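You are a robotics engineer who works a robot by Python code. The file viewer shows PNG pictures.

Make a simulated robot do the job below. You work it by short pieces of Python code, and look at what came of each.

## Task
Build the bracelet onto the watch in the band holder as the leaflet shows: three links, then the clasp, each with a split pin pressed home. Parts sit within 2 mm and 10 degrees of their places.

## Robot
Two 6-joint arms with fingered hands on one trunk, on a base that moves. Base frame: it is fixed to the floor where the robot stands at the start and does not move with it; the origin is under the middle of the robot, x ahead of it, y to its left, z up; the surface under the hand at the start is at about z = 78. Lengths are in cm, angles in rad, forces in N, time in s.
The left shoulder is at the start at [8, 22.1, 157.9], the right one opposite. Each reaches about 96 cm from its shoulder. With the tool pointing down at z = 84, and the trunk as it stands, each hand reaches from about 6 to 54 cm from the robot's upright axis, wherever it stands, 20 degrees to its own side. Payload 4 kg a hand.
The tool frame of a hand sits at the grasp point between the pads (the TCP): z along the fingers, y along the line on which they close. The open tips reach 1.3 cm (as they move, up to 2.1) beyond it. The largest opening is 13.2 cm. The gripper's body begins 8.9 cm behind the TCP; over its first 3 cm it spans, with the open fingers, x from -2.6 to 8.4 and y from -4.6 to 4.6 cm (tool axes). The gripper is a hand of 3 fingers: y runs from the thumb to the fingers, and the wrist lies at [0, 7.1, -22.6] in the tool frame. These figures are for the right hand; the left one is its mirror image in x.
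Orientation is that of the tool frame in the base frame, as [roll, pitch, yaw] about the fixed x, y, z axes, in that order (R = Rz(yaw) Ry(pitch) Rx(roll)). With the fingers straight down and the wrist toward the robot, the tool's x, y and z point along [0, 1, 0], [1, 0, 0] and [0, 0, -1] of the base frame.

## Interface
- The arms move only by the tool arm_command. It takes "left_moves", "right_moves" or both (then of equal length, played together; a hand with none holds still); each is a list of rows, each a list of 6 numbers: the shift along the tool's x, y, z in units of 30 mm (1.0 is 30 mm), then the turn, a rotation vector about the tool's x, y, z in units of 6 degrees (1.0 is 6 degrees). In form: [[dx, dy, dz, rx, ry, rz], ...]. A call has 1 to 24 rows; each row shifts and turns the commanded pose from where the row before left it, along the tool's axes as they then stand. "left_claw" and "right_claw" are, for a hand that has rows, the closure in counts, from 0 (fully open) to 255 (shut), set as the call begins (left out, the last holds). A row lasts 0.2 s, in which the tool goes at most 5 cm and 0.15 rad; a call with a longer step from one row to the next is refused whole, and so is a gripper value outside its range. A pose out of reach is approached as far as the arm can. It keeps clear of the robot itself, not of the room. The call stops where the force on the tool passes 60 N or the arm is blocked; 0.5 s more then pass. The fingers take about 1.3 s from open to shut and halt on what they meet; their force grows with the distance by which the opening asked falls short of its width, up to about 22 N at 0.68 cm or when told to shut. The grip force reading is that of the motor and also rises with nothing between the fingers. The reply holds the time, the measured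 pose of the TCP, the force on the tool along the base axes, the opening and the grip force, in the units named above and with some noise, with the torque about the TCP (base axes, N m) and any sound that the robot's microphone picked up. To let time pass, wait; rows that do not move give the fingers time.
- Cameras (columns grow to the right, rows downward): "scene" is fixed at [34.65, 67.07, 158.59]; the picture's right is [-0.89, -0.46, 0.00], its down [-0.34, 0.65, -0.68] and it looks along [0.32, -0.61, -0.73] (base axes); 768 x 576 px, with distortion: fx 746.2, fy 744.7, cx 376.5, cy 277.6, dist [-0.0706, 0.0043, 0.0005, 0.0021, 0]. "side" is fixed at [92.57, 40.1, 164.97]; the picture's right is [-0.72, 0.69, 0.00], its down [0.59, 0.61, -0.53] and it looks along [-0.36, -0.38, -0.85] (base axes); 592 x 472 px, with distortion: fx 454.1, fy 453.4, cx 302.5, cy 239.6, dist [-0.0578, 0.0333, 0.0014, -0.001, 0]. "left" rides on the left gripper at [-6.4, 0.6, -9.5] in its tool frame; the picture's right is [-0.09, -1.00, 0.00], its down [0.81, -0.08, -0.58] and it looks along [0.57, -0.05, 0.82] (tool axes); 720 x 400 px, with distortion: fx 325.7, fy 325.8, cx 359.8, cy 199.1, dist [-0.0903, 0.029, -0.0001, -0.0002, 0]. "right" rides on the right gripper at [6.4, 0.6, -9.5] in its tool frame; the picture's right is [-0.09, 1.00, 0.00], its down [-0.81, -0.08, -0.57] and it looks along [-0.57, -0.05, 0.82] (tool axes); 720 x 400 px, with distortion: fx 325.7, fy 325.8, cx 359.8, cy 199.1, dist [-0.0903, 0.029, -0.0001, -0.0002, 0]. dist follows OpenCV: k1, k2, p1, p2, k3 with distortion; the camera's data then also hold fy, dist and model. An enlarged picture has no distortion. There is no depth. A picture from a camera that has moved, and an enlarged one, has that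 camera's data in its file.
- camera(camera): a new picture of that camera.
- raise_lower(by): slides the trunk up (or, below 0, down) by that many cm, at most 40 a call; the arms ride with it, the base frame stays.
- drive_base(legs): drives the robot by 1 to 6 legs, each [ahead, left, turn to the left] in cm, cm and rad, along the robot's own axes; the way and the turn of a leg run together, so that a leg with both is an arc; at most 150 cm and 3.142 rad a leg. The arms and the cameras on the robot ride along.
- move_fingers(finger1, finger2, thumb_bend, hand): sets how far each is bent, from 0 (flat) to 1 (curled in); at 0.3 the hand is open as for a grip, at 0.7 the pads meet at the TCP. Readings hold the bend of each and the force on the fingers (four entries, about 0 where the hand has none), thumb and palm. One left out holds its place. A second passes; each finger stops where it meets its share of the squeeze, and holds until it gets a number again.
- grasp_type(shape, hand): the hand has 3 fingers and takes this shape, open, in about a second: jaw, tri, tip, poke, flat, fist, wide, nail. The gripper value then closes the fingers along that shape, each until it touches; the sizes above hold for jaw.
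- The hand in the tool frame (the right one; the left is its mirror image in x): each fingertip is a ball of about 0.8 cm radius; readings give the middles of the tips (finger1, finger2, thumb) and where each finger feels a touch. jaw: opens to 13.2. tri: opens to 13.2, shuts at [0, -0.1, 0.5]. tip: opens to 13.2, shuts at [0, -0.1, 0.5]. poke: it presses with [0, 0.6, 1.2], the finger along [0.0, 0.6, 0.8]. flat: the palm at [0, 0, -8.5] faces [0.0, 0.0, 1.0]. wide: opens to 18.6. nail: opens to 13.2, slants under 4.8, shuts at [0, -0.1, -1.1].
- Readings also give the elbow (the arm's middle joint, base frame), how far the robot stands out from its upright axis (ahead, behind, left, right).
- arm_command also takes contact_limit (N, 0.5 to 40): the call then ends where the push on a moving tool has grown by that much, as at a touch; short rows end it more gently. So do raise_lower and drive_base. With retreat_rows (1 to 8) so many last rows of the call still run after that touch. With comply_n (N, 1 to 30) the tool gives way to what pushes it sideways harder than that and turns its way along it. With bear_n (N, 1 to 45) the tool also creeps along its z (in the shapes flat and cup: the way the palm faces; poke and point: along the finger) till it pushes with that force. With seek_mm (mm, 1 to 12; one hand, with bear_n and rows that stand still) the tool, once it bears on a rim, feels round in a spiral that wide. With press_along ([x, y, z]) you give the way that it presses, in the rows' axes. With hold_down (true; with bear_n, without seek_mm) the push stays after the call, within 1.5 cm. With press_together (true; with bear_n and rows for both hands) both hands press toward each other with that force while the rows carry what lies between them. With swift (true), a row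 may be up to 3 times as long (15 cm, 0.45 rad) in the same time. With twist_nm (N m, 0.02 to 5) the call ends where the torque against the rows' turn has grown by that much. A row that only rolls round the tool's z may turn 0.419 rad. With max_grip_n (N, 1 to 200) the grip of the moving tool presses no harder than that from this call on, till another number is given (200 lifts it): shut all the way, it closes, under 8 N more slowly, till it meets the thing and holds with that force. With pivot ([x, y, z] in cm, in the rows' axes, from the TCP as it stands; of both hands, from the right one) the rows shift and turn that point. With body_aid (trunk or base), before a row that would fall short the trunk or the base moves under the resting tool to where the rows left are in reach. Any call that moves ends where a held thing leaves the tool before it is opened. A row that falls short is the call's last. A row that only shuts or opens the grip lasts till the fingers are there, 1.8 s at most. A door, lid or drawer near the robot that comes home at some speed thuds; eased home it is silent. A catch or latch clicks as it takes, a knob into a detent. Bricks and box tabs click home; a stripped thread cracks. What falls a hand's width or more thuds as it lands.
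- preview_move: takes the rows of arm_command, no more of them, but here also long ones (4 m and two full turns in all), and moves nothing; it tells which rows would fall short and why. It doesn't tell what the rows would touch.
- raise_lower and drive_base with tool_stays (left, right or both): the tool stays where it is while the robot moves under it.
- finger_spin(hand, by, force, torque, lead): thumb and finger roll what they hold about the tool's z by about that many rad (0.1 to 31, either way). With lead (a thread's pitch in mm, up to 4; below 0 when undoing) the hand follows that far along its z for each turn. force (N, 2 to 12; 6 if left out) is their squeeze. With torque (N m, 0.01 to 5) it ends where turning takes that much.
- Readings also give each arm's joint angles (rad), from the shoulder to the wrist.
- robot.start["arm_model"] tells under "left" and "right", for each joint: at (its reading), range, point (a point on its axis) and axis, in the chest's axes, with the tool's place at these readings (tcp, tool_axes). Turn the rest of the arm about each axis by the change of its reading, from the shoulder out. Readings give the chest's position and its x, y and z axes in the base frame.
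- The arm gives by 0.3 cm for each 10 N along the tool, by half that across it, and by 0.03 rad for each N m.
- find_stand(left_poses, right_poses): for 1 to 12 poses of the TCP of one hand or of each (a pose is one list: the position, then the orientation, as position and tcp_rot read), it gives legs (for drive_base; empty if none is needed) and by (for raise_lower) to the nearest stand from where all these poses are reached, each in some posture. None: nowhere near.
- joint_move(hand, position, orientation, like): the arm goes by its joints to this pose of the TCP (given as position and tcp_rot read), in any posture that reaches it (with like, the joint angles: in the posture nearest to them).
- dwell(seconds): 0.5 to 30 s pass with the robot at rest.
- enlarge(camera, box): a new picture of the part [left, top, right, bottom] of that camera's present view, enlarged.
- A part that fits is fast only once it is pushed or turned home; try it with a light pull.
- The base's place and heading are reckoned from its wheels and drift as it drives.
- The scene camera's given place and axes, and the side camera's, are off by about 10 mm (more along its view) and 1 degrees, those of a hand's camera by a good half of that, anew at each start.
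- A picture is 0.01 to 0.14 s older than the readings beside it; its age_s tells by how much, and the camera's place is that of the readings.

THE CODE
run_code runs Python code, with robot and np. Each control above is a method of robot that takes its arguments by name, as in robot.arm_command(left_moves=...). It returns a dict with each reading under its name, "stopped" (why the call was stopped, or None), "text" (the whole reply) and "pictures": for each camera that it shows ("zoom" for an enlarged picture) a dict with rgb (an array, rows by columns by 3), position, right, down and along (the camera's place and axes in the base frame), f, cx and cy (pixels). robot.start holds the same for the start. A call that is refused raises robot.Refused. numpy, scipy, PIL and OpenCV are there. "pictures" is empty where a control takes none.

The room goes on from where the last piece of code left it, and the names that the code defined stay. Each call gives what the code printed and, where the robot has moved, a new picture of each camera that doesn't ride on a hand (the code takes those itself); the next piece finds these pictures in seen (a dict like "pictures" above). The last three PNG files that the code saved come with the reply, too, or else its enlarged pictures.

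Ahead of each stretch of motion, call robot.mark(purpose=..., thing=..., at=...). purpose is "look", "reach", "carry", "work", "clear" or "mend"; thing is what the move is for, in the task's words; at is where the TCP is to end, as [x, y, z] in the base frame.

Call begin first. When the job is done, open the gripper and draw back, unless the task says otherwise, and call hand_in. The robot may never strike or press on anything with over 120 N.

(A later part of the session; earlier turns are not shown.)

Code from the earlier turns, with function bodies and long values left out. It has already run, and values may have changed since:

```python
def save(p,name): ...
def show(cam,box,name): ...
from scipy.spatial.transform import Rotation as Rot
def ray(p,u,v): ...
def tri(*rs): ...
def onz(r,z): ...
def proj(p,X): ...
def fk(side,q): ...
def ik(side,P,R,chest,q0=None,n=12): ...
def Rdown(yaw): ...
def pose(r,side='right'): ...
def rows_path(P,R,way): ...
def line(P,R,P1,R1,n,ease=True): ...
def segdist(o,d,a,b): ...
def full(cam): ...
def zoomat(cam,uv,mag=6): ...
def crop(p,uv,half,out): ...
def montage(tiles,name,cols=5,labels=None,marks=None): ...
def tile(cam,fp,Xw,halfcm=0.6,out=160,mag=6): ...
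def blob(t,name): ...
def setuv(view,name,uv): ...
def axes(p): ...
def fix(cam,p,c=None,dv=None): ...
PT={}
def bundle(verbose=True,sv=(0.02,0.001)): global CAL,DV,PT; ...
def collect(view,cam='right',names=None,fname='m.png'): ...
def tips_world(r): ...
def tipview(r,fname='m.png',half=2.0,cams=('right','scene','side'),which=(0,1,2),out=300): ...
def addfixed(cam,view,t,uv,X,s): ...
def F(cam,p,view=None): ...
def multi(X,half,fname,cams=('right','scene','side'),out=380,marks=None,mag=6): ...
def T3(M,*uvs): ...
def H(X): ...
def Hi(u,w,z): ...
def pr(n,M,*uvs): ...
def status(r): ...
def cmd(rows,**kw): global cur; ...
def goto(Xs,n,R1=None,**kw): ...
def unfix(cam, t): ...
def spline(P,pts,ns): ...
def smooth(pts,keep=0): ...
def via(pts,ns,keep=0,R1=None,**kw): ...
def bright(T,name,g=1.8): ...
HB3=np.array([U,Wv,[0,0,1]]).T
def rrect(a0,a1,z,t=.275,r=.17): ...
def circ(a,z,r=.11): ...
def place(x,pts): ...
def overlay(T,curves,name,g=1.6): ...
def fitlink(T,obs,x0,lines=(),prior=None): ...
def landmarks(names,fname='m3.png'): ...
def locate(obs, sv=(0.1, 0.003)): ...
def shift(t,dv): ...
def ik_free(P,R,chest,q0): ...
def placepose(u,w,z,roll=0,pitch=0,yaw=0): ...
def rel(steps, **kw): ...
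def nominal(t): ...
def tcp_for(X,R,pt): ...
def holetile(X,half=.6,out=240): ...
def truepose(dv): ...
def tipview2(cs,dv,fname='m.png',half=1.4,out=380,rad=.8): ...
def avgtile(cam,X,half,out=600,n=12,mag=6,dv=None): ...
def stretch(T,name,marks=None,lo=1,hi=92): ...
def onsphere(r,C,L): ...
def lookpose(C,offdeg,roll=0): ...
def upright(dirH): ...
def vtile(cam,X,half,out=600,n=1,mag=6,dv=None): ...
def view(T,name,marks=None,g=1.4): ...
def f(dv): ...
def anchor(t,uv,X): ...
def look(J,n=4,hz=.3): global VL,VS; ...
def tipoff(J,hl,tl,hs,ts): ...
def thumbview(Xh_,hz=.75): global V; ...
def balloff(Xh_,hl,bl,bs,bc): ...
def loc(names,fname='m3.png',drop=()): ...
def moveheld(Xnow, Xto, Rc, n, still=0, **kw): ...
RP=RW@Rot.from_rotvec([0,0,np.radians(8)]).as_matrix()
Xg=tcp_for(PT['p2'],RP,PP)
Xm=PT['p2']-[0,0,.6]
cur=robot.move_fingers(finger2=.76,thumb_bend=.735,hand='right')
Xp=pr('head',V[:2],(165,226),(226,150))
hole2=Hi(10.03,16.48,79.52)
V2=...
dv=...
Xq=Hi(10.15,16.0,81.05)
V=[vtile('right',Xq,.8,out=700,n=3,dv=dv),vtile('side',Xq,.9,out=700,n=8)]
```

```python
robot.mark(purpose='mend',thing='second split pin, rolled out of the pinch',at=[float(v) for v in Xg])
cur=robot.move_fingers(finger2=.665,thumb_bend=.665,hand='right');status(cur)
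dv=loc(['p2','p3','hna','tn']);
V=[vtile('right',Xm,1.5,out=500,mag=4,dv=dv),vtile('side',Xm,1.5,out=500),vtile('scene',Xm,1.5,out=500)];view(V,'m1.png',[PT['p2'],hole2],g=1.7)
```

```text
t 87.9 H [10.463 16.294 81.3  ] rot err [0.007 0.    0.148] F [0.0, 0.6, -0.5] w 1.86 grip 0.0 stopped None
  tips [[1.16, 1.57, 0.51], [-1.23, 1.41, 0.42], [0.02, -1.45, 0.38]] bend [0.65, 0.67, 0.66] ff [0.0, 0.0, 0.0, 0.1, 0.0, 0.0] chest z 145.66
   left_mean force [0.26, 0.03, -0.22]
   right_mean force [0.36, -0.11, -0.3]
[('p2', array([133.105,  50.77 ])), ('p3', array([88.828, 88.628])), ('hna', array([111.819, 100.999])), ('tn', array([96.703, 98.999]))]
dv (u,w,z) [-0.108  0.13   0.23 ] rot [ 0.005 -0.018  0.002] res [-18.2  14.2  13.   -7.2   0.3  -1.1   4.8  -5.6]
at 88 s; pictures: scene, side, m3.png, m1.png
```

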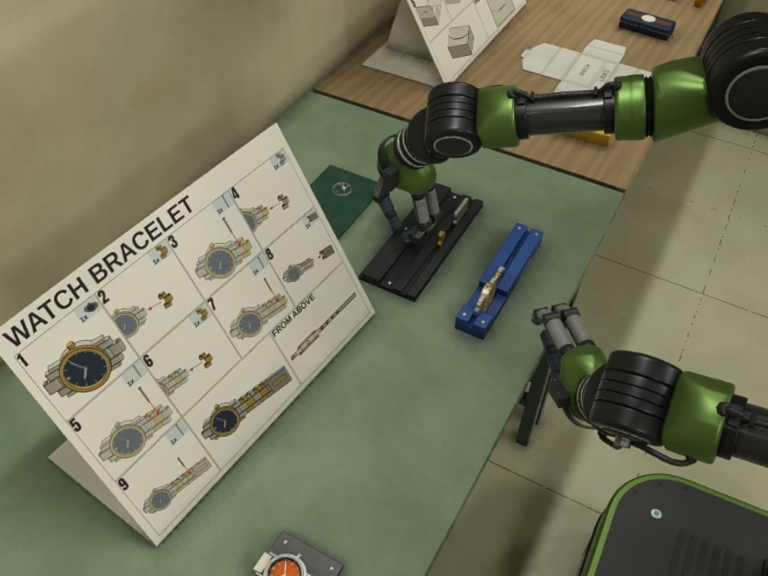

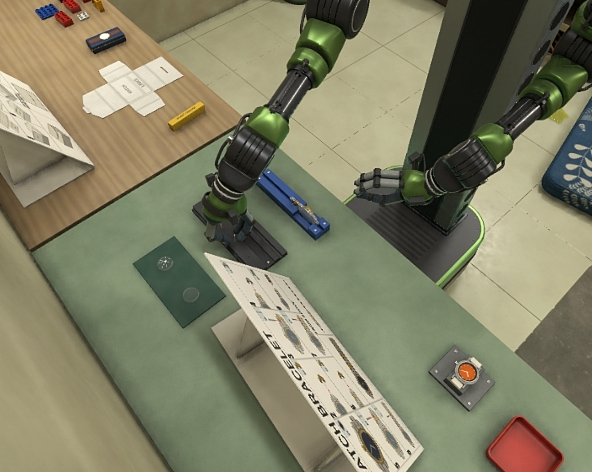

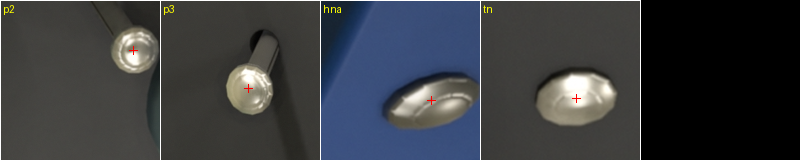

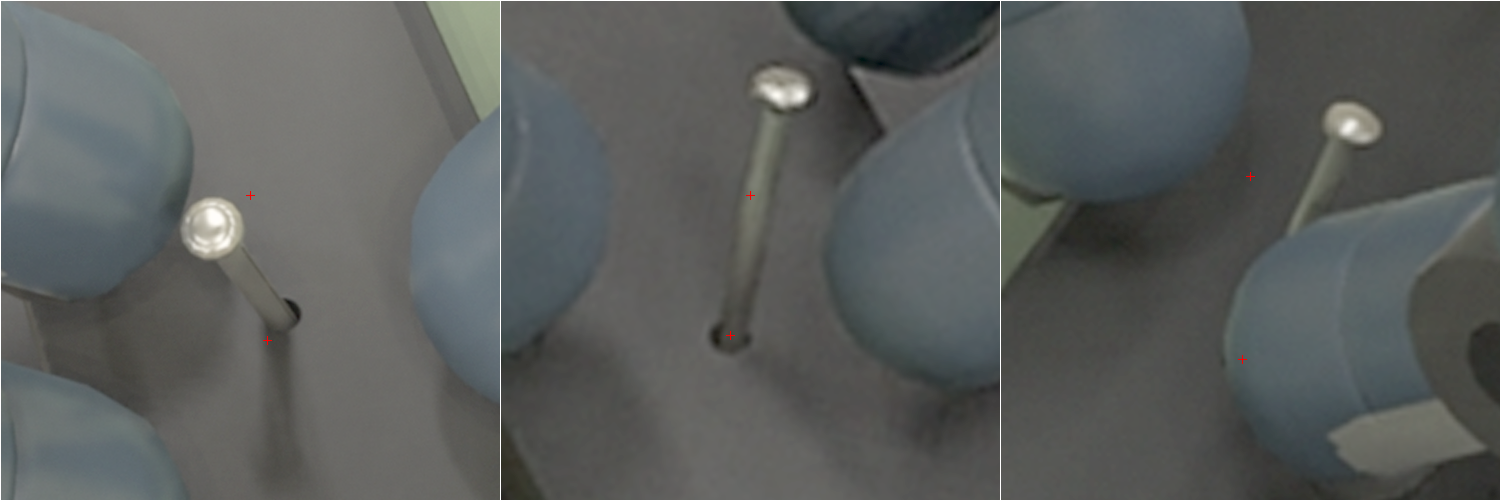

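```python
dv=loc(['p3','hna','tn'])
hp=pr('head',V[1:],(283,88),(353,124));Xp=Hi(*hp)
Vr=vtile('right',Xm,1.5,out=500,mag=4,dv=dv);print('hand px of head',proj(Vr,Xp))
hole2=Hi(*H(onz(ray(V[1],230,338),79.52)));print('hole',H(hole2))
# shaft line from the side and scene pictures
def plane(t,a,b):
    n=np.cross(ray(t,*a)[1],ray(t,*b)[1]);return n/np.linalg.norm(n)
ax_=np.cross(plane(V[1],(277,115),(238,325)),plane(V[2],(343,145),(296,228)));ax_/=np.linalg.norm(ax_);ax_*=np.sign(ax_[2])
print('axis',HB3.T@ax_,'lean',np.degrees(np.arccos(ax_[2])),'tip',H(Xp-2.44*ax_))
a2=(Xp-hole2)/np.linalg.norm(Xp-hole2);print('via hole',HB3.T@a2,np.linalg.norm(Xp-hole2))
Pt,Rt=truepose(dv);print('tcp',H(Pt),'head in tool',Rt.T@(Xp-Pt),'axis in tool',Rt.T@ax_)
view([Vr,V[1],V[2]],'m1.png',[Xp,Xp-ax_,Xp-2*ax_,hole2],g=1.7)
```

```text
[('p3', array([88.838, 88.631])), ('hna', array([111.802, 101.035])), ('tn', array([96.692, 98.991]))]
dv (u,w,z) [ 0.034  0.049 -0.123] rot [ 0.002 -0.002 -0.001] res [ 0.1 -0.  -0.  -0.1 -0.1  0. ]
head [10.43  15.942 81.356] [0. 0.]
hand px of head [198.962 258.999]
hole [10.015 16.489 79.52 ]
axis [ 0.308 -0.315  0.898] lean 26.15100564664672 tip [ 9.679 16.711 79.166]
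via hole [ 0.212 -0.279  0.937] 1.9607273429024787
tcp [10.518 16.369 81.169] head in tool [-0.023  0.434 -0.191] axis in tool [ 0.353  0.258 -0.899]
at 88 s; pictures: m3.png, m1.png
```

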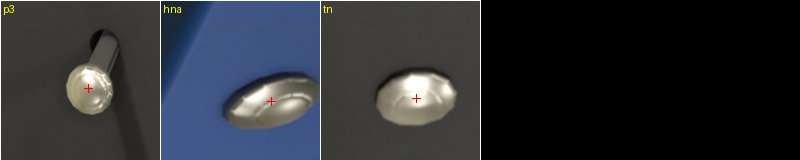

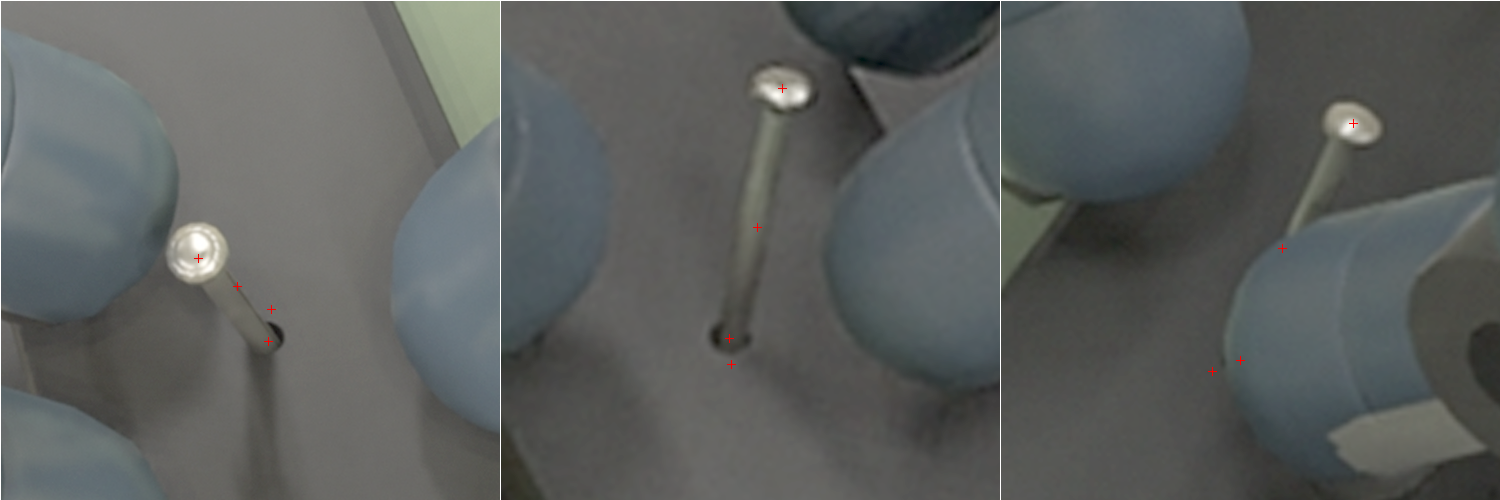

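```python
Xp=Hi(10.415,15.945,81.37);pax=(Xp-Hi(10.025,16.47,79.52));pax/=np.linalg.norm(pax)
c=np.cross([0,0,1.],pax);Rlean=Rot.from_rotvec(c/np.linalg.norm(c)*np.arcsin(np.linalg.norm(c))*.9).as_matrix()
RQ=Rlean@RP;PQ=np.array([-.47,-.08,-.04])
P0,R0_=pose(cur);Xnow=Pt+Rt@PQ
P1=tcp_for(Xp,RQ,PQ)+(P0-Pt)
print(H(P1),ik_free(P1,RQ,np.array(cur['chest position']),cur['right_joint angles']),'finger1 ball',H(P1-(P0-Pt)+RQ@np.array([1.26,1.45,.6])))
rows=rows_path(P0,R0_,line(P0,R0_,P1,RQ,6))
pv=robot.preview_move(right_moves=rows)['text'];print(pv)
if 'every row' in pv:
    r=cmd(rows+[[0]*6],max_grip_n=6)
    save(full('right'),'r.png')
    dv=loc(['p3','hna','tn'])
    Xm=Xp-[0,0,.5]
    V=[vtile('right',Xm,2,out=500,mag=3,dv=dv),vtile('side',Xm,2,out=500),vtile('scene',Xm,2,out=500)];view(V,'m1.png',[Xp],g=1.7)
    Pt,Rt=truepose(dv);print('head in tool',Rt.T@(Xp-Pt))
```

```text
[10.797 15.75  81.346] [-0.227  0.315  1.069 -0.389 -0.496 -2.393] finger1 ball [11.737 14.43  80.066]
every row is in reach
right fingertips at the last pose, as now bent (base frame): [[65.7, -9.7, 80.2], [66.3, -7.4, 80.8], [68.8, -9.1, 81.2]]
t 89.8 H [10.887 15.752 81.39 ] rot err [ 0.228 -0.201  0.137] F [0.2, 0.7, 0.4] w 1.93 grip 0.0 stopped None
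  tips [[1.16, 1.57, 0.51], [-1.22, 1.46, 0.49], [0.03, -1.57, 0.46]] bend [0.65, 0.66, 0.66] ff [0.0, 0.0, 0.0, 0.1, 0.0, 0.0] chest z 145.66
[('p3', array([94.354, 93.748])), ('hna', array([91.925, 95.438])), ('tn', array([93.325, 92.267]))]
dv (u,w,z) [ 0.102  0.062 -0.03 ] rot [ 0.002 -0.001 -0.   ] res [-0.  -0.1  0.  -0.2 -0.1  0.2]
head in tool [-0.579 -0.019  0.125]
at 90 s; pictures: scene, side, r.png, m3.png, m1.png
```

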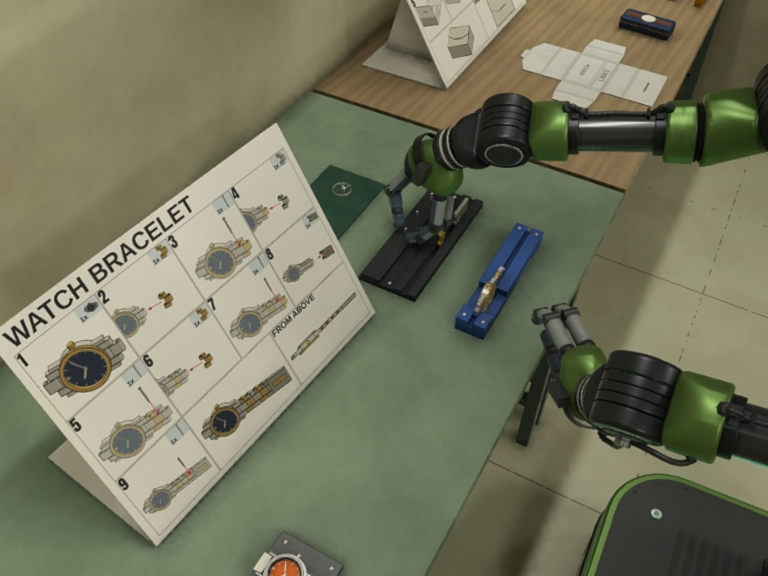

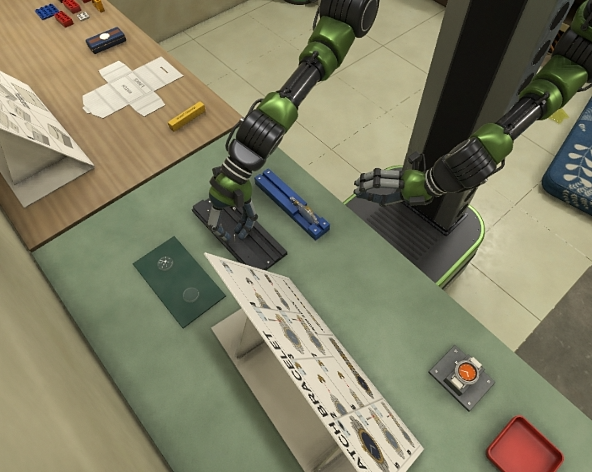

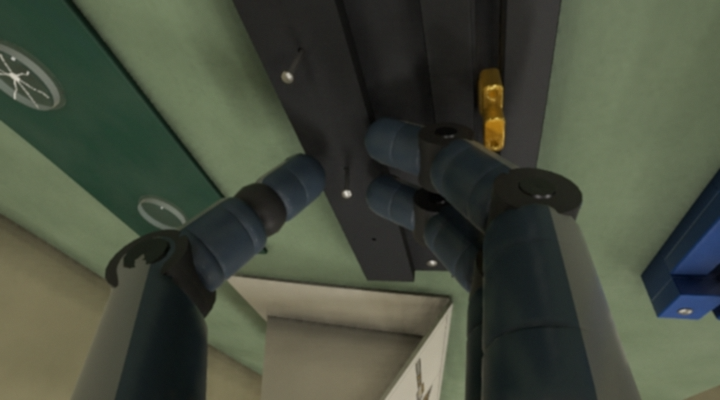

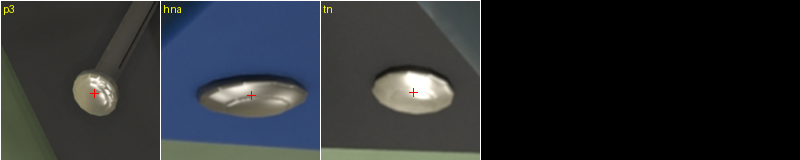

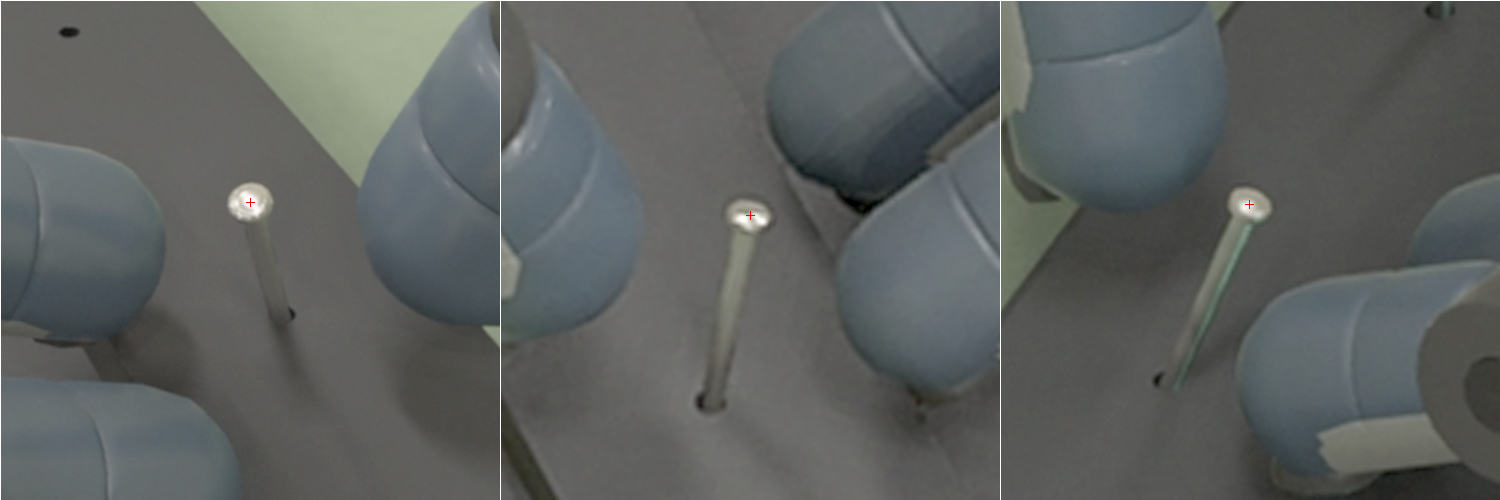

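```python
e=HB3.T@(Xp-(Pt+Rt@PQ));print(e)
r=rel([e*.5,e*.5,(0,0,0),(0,0,0)])
dv=loc(['p3','hna','tn']);Pt,Rt=truepose(dv);pt=Rt.T@(Xp-Pt);print('head in tool',pt)
et=pt-PQ;print('across',et@[.72,.69,0],'along',et@[-.69,.72,0])
if abs(et@[.72,.69,0])<.1 and abs(et@[-.69,.72,0])<.13 and abs(et[2])<.12:
    cur=robot.move_fingers(finger2=.728,thumb_bend=.722,hand='right');status(cur)
V=[vtile('right',Xm,1.5,out=500,mag=4,dv=dv),vtile('side',Xm,1.5,out=500),vtile('scene',Xm,1.5,out=500)];view(V,'m1.png',[Xp,hole2],g=1.7)
```

```text
[-0.145 -0.007 -0.147]
t 90.6 H [10.761 15.667 81.26 ] rot err [ 0.228 -0.201  0.137] F [0.4, 0.3, 0.2] w 1.93 grip 0.0 stopped None
  tips [[1.16, 1.57, 0.51], [-1.22, 1.46, 0.49], [0.03, -1.57, 0.46]] bend [0.65, 0.66, 0.66] ff [0.1, 0.0, 0.0, 0.1, 0.0, 0.0] chest z 145.66
   left_mean force [-0.42, 0.15, -0.23]
   right_mean force [-0.28, -0.02, 0.44]
[('p3', array([82.341, 75.091])), ('hna', array([103.909,  88.521])), ('tn', array([90.248, 82.116]))]
dv (u,w,z) [-0.058  0.042 -0.057] rot [ 0.002 -0.    -0.001] res [ 0.1 -0.  -0.1 -0.2 -0.1  0.2]
head in tool [-0.341 -0.19  -0.047]
across 0.017052896509289997 along -0.1684624096399669
at 91 s; pictures: scene, side, m3.png, m1.png
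```

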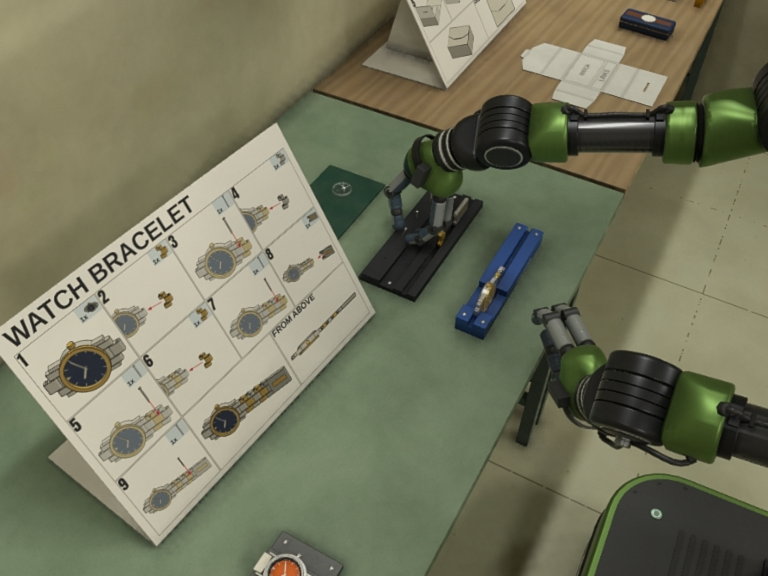

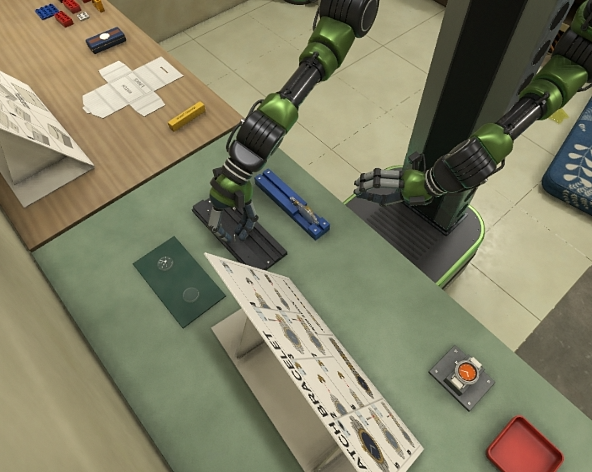

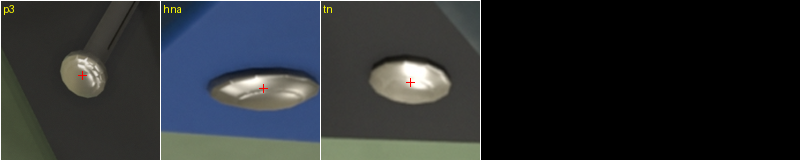

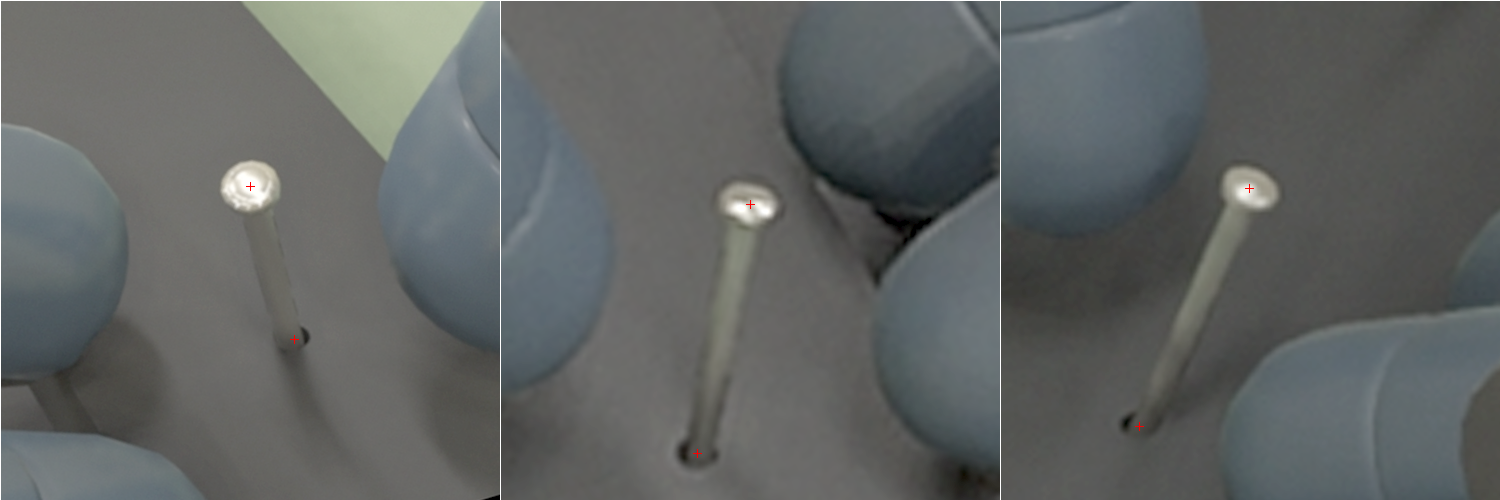

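```python
cur=robot.move_fingers(finger2=.731,thumb_bend=.719,hand='right');status(cur)
V=[vtile('right',Xm,1.5,out=500,mag=4,dv=dv),vtile('side',Xm,1.5,out=500,n=2),vtile('scene',Xm,1.5,out=500)];view(V,'m1.png',[Xp,hole2],g=1.7)
```

```text
t 91.8 H [10.772 15.657 81.27 ] rot err [ 0.228 -0.201  0.137] F [0.8, 0.3, 0.5] w 1.18 grip 0.0 stopped None
  tips [[1.16, 1.57, 0.51], [-1.21, 0.39, 0.14], [-0.04, -0.74, 0.4]] bend [0.65, 0.72, 0.71] ff [0.0, 0.0, 0.0, 0.0, 0.0, 0.0] chest z 145.66
   left_mean force [-0.14, -0.16, -0.09]
   right_mean force [-0.06, -0.19, 0.28]
at 92 s; pictures: scene, side, m1.png
```

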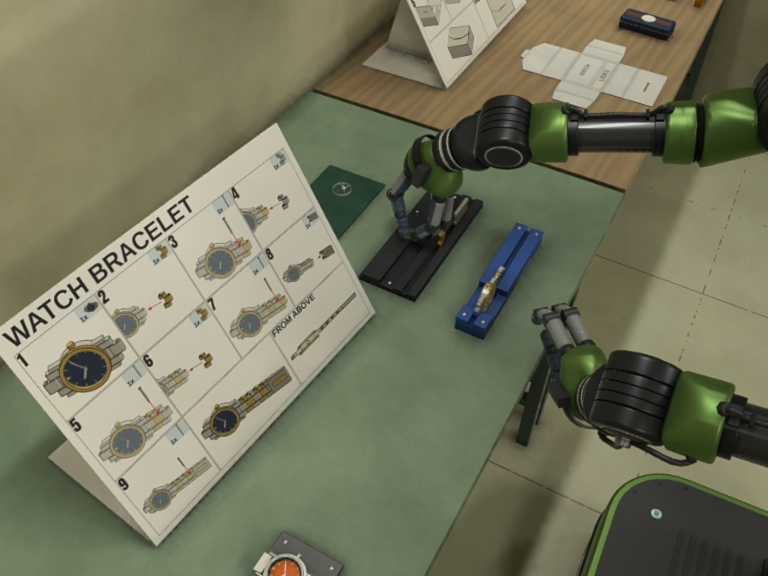

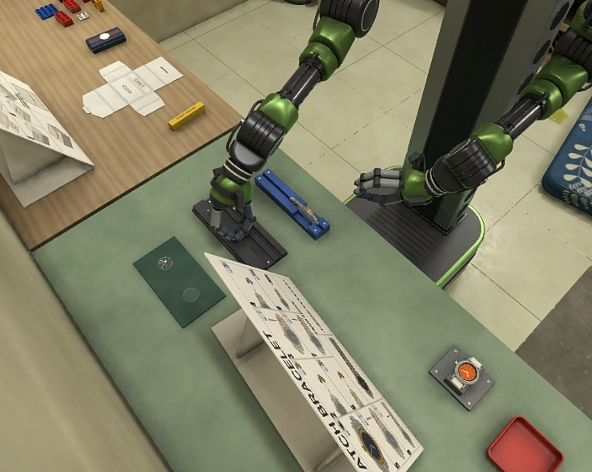

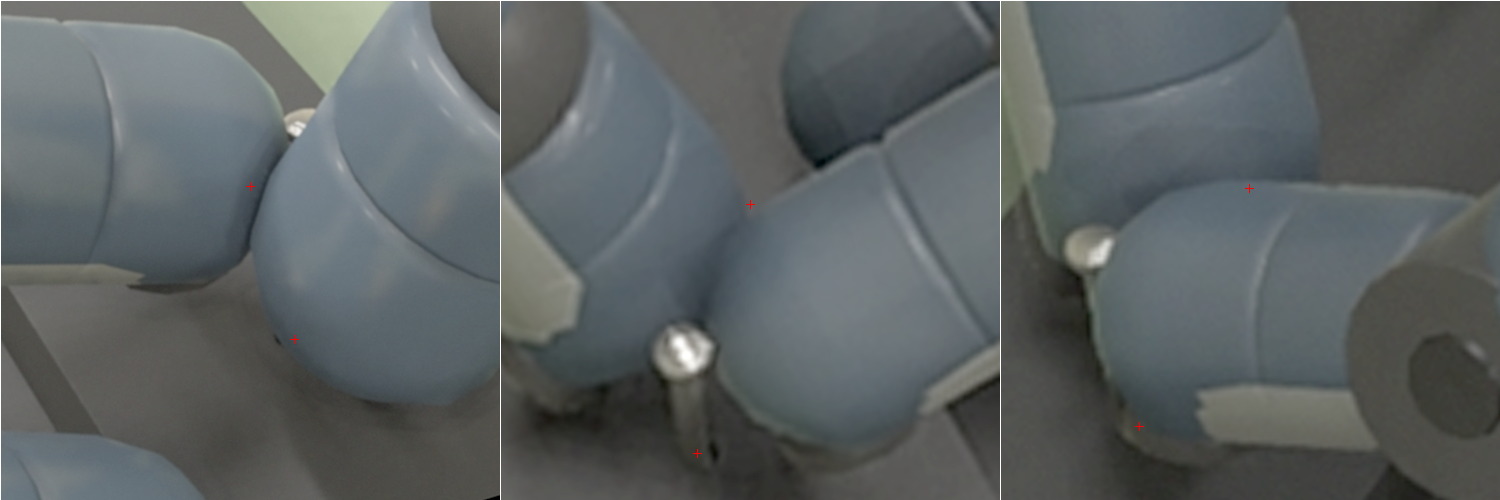

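```python
hp=pr('head',V[1:],(183,349),(93,247));Xp=Hi(*hp)
cur=robot.move_fingers(finger2=.665,thumb_bend=.665,hand='right');status(cur)
Xm=Xp-[0,0,.5]
V=[vtile('right',Xm,1.5,out=500,mag=4,dv=dv),vtile('side',Xm,1.5,out=500),vtile('scene',Xm,1.5,out=500)];view(V,'m1.png',[Xp,hole2],g=1.7)
```

```text
head [ 9.799 16.68  81.112] [0.01 0.01]
t 93.0 H [10.772 15.657 81.27 ] rot err [ 0.228 -0.201  0.137] F [0.4, -0.9, 0.3] w 1.86 grip 0.1 stopped None
  tips [[1.16, 1.57, 0.51], [-1.24, 1.3, 0.5], [0.05, -1.45, 0.49]] bend [0.65, 0.67, 0.67] ff [0.1, 0.1, 0.1, 0.0, 0.0, 0.1] chest z 145.66
   left_mean force [-0.03, 0.27, -0.02]
   right_mean force [-0.19, 0.09, -0.02]
at 93 s; pictures: scene, side, m1.png
```

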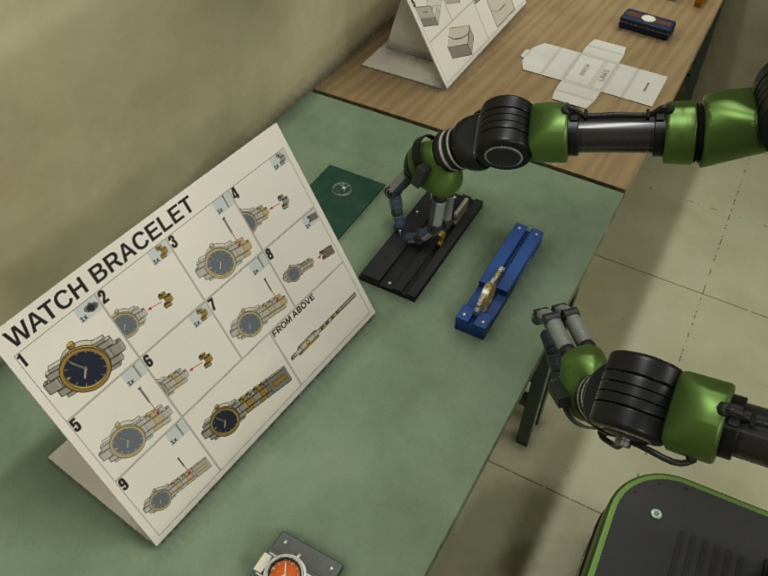

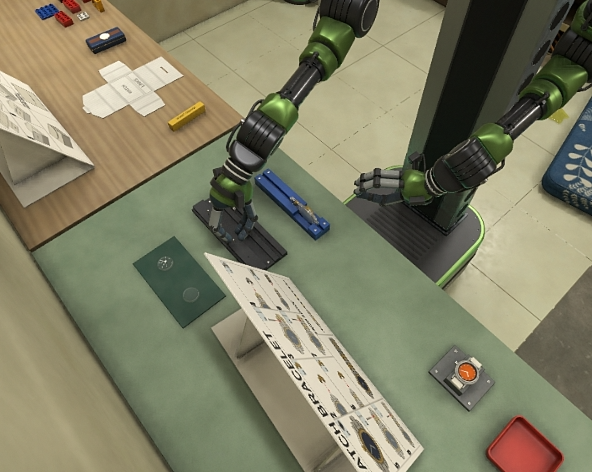

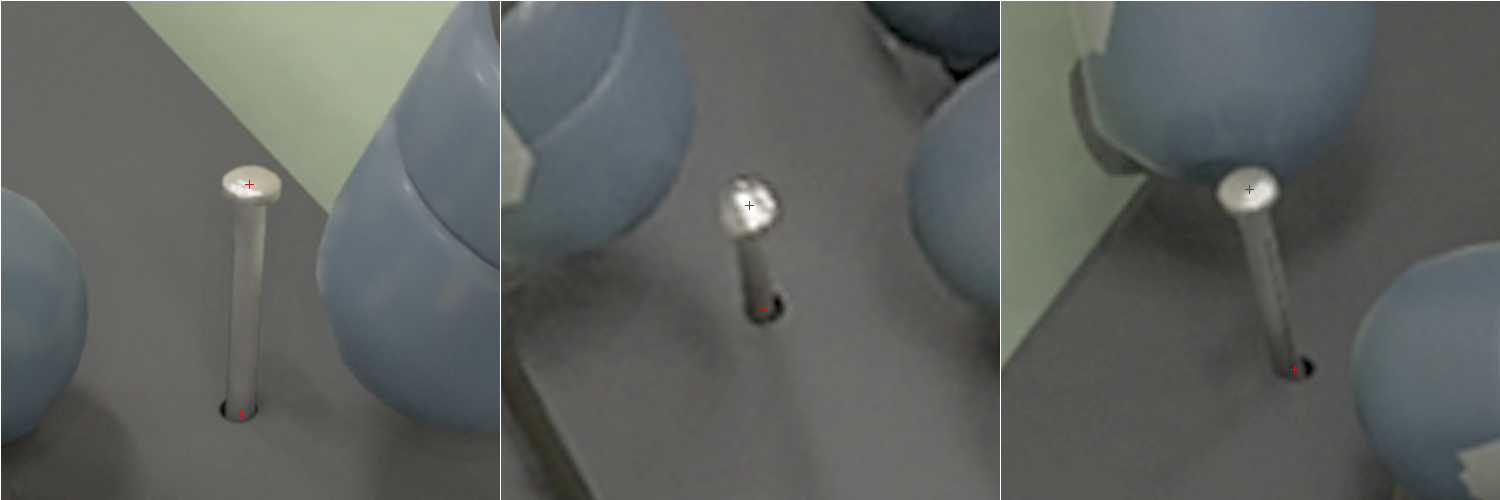

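```python
pax=(Xp-Hi(10.0,16.51,79.52));pax/=np.linalg.norm(pax)
c=np.cross([0,0,1.],pax);Rlean=Rot.from_rotvec(c/np.linalg.norm(c)*np.arcsin(np.linalg.norm(c))*.7).as_matrix()
RQ=Rlean@RP;PQ=np.array([-.47,-.08,.05])
P0,R0_=pose(cur);P1=tcp_for(Xp,RQ,PQ)+np.array([0,0,.08])
way=line(P0,R0_,P1,RQ,7);way=[(p+[0,0,.25*np.sin(np.pi*(i+1)/7)],R_) for i,(p,R_) in enumerate(way)]
r=cmd(rows_path(P0,R0_,way)+[[0]*6],max_grip_n=6)
def pinerr(Xp,names):
    global dv,Pt,Rt
    dv=loc(names);Pt,Rt=truepose(dv);pt=Rt.T@(Xp-Pt);et=pt-PQ
    print('head in tool',pt,'across %.3f along %.3f down %.3f'%(et@[.72,.69,0],et@[-.69,.72,0],et[2]));return HB3.T@(Rt@et),np.array([et@[.72,.69,0],et@[-.69,.72,0],et[2]])
e,ea=pinerr(Xp,['p3','hna','tn'])
V=[vtile('right',Xm,1.8,out=500,mag=3,dv=dv),vtile('side',Xm,1.8,out=500)];view(V,'m1.png',[Xp,hole2],g=1.7)
```

```text
t 95.0 H [10.061 16.577 81.07 ] rot err [-0.069  0.094  0.137] F [-0.1, -0.1, -0.8] w 1.92 grip 0.0 stopped None
  tips [[1.16, 1.57, 0.51], [-1.14, 1.43, 0.43], [-0.02, -1.62, 0.42]] bend [0.65, 0.66, 0.66] ff [0.1, 0.1, 0.2, 0.0, 0.1, 0.0] chest z 145.66
[('p3', array([76.241, 65.443])), ('hna', array([103.797,  81.376])), ('tn', array([85.211, 82.058]))]
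dv (u,w,z) [-0.107  0.004 -0.112] rot [ 0.001 -0.001 -0.001] res [ 0.   0.1 -0.1  0.   0.1 -0.1]
head in tool [-0.155 -0.055 -0.176] across 0.244 along -0.199 down -0.226
at 95 s; pictures: scene, side, m3.png, m1.png
```

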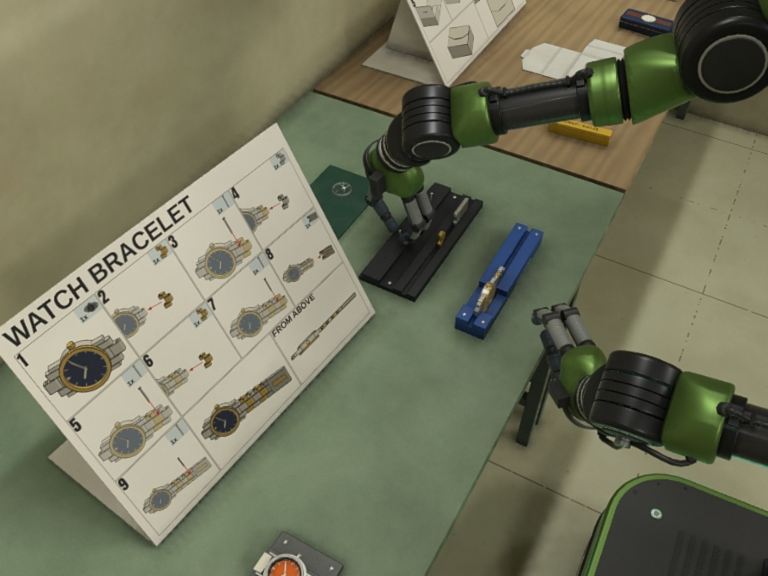

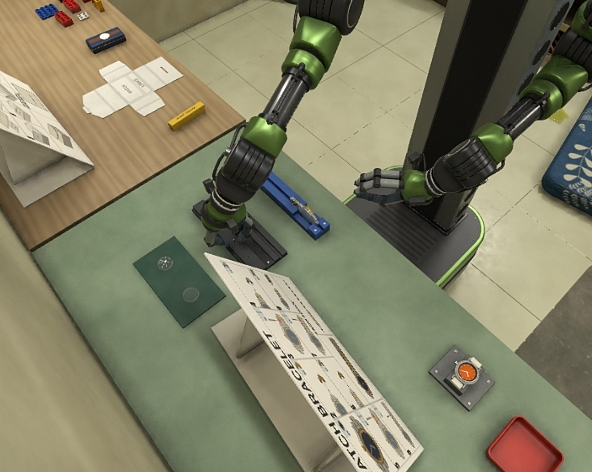

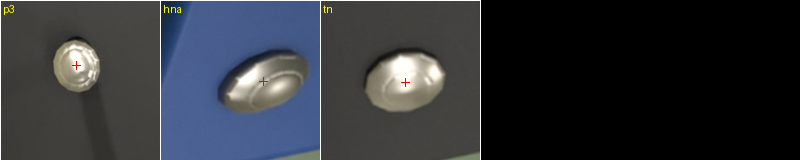

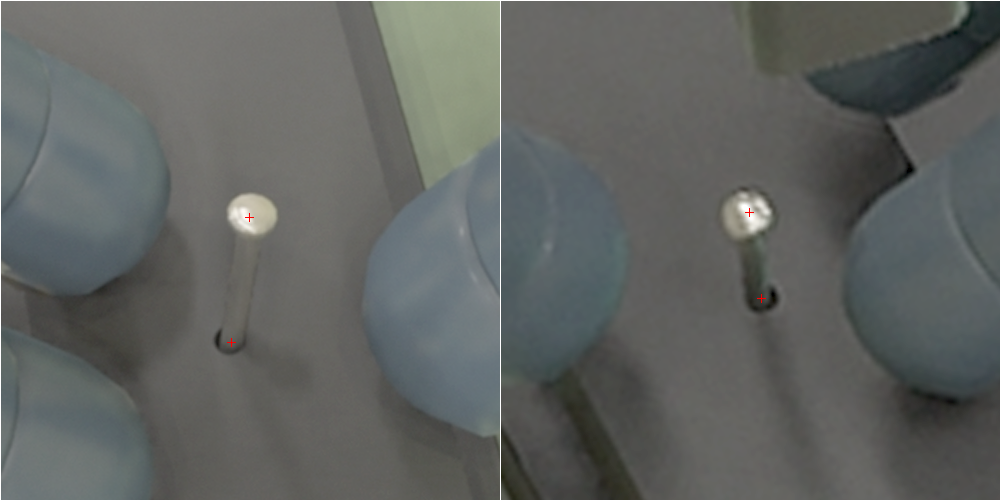

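```python
print(e)
e=e*[.75,.75,.6]
r=rel([e*.4,e*.4,e*.2,(0,0,0)])
e,ea=pinerr(Xp,['p3','hna','tn'])
```

```text
[ 0.287 -0.05   0.257]
t 95.9 H [10.418 16.633 81.41 ] rot err [-0.069  0.093  0.135] F [-0.5, 1.0, 0.1] w 1.92 grip 0.1 stopped None
  tips [[1.16, 1.57, 0.51], [-1.14, 1.43, 0.43], [-0.02, -1.62, 0.42]] bend [0.65, 0.66, 0.66] ff [0.0, 0.0, 0.0, 0.0, 0.0, 0.0] chest z 145.66
[('p3', array([85.11 , 87.009])), ('hna', array([93.06 , 88.799])), ('tn', array([88.597, 89.275]))]
dv (u,w,z) [ 0.042  0.02  -0.044] rot [ 0.001 -0.001 -0.001] res [ 0.1 -0.   0.  -0.  -0.1  0. ]
head in tool [-0.689  0.063  0.188] across -0.059 along 0.254 down 0.138
at 96 s; pictures: scene, side, m3.png
```

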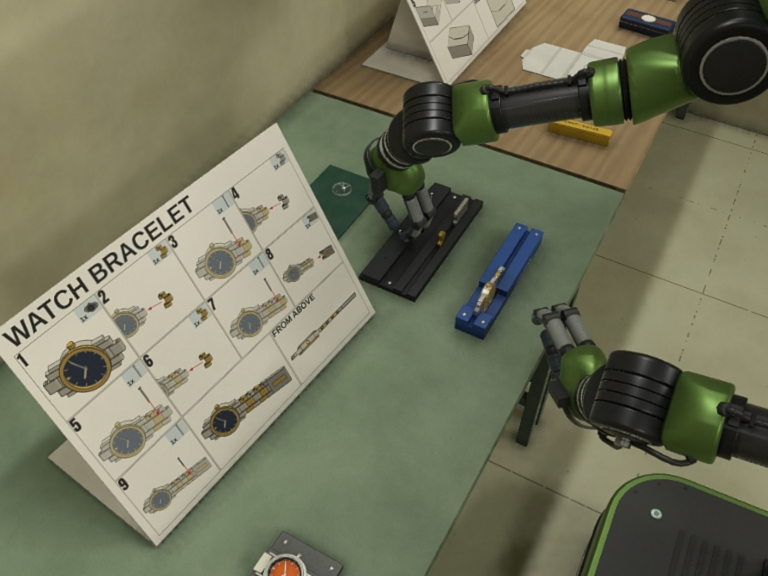

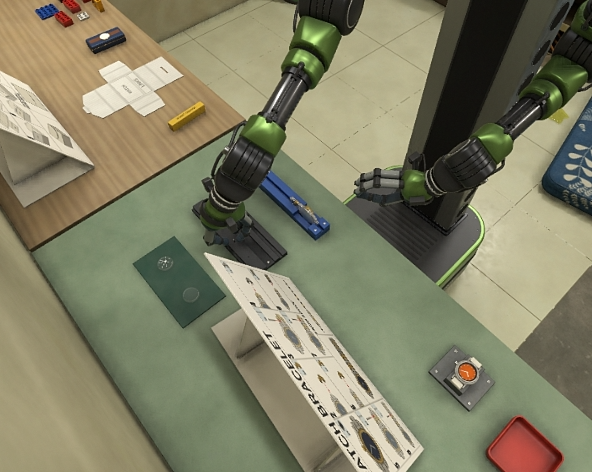

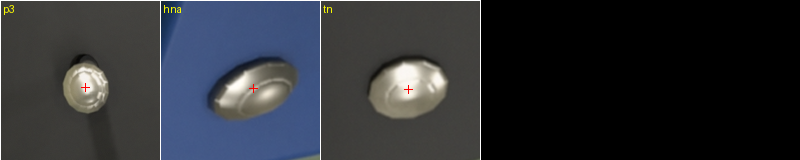

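```python
print(e)
r=rel([(-.06,-.045,-.035),(-.05,-.035,-.025),(0,0,0)])
e,ea=pinerr(Xp,['p3','hna','tn'])
if abs(ea[0])<.14 and abs(ea[1])<.2 and ea[2]<.1:
    cur=robot.move_fingers(finger2=.76,thumb_bend=.74,hand='right');status(cur)
V=[vtile('right',Xm,1.5,out=500,mag=4,dv=dv),vtile('side',Xm,1.5,out=500,n=2),vtile('scene',Xm,1.5,out=500)];view(V,'m1.png',[Xp,hole2],g=1.7)
```

```text
[-0.224 -0.122 -0.15 ]
t 96.6 H [10.126 16.46  81.3  ] rot err [-0.069  0.093  0.137] F [-0.4, -0.3, 0.1] w 1.92 grip 0.1 stopped None
  tips [[1.16, 1.57, 0.51], [-1.14, 1.43, 0.43], [-0.02, -1.62, 0.42]] bend [0.65, 0.66, 0.66] ff [0.0, 0.0, 0.1, 0.1, 0.0, 0.0] chest z 145.66
[('p3', array([91.95 , 85.595])), ('hna', array([94.857, 87.194])), ('tn', array([92.567, 87.387]))]
dv (u,w,z) [ 0.046  0.072 -0.028] rot [ 0.    -0.001 -0.   ] res [-0.1  0.  -0.   0.1  0.1 -0.1]
head in tool [-0.412 -0.098  0.11 ] across 0.029 along -0.053 down 0.060
t 98.0 H [10.166 16.452 81.25 ] rot err [-0.069  0.093  0.137] F [1.0, 0.5, 0.0] w 0.61 grip 0.4 stopped None
  tips [[1.16, 1.57, 0.51], [-1.17, 0.17, -0.04], [0.01, -0.1, 0.02]] bend [0.65, 0.74, 0.76] ff [0.1, 0.1, 0.1, 0.0, 1.4, 0.0] chest z 145.66
   left_mean force [-0.08, -0.03, 0.0]
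   right_mean force [0.15, 0.12, -0.12]
   right_touch [None, None, [-0.31, 0.55, 0.11]]
at 98 s; pictures: scene, side, m3.png, m1.png
```

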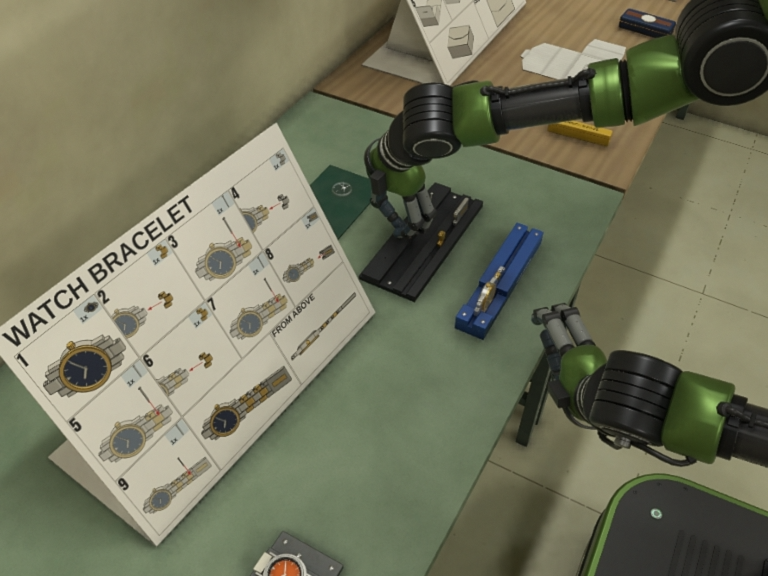

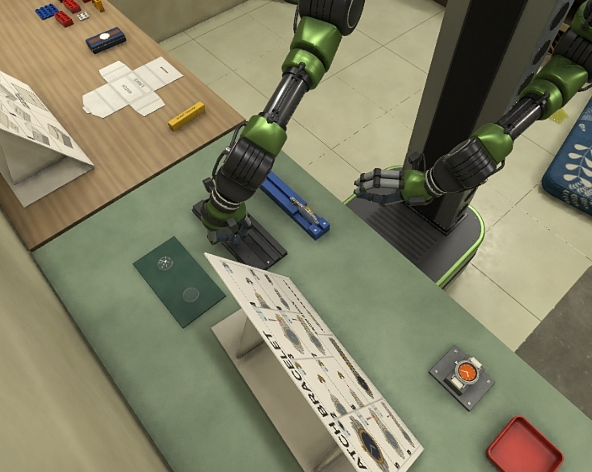

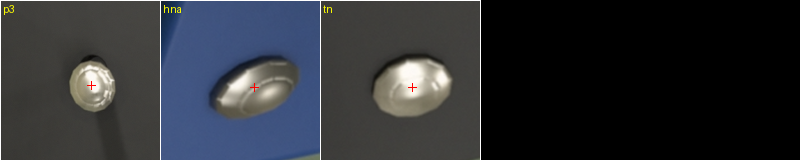

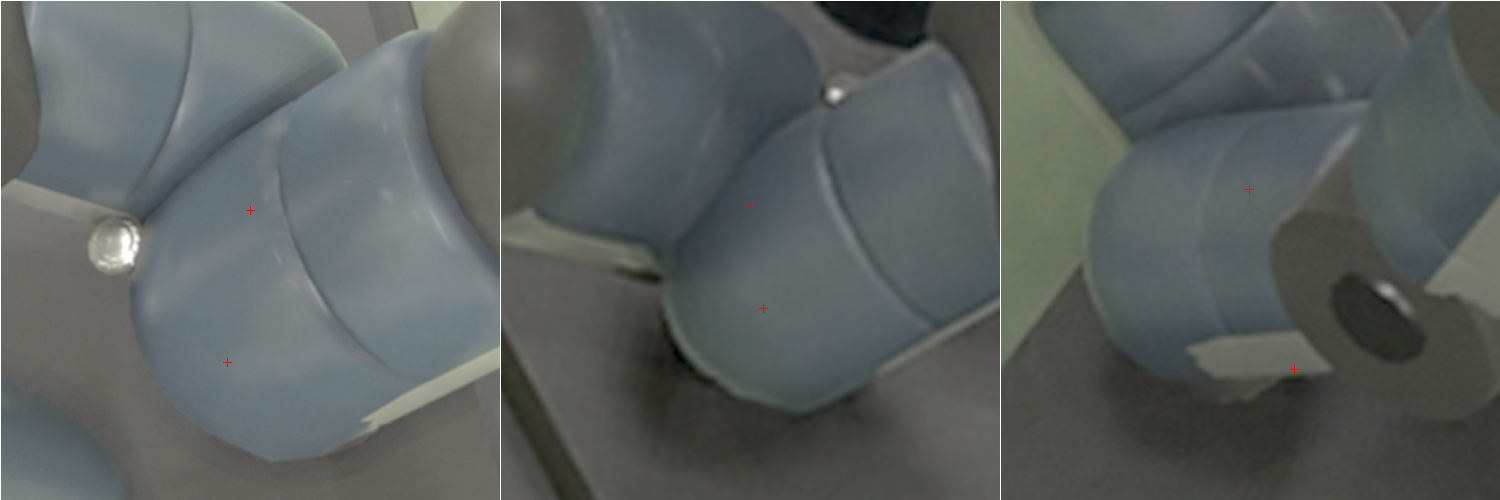

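```python
cur=robot.move_fingers(finger2=.665,thumb_bend=.665,hand='right');status(cur)
Xm=hole2+[0,0,1.1]
V=[vtile('right',Xm,1.8,out=500,mag=3,dv=dv),vtile('side',Xm,1.8,out=500),vtile('scene',Xm,1.8,out=500)];view(V,'m1.png',[hole2+[0,0,1.62],hole2],g=1.7)
```

```text
t 99.2 H [10.157 16.421 81.26 ] rot err [-0.069  0.093  0.137] F [0.2, -1.0, -0.1] w 1.88 grip 0.1 stopped None
  tips [[1.16, 1.57, 0.51], [-1.25, 1.36, 0.51], [0.01, -1.44, 0.41]] bend [0.65, 0.66, 0.66] ff [0.1, 0.0, 0.0, 0.0, 0.1, 0.0] chest z 145.66
   left_mean force [-0.04, -0.02, 0.07]
   right_mean force [0.11, -0.08, -0.27]
at 99 s; pictures: scene, side, m1.png
```

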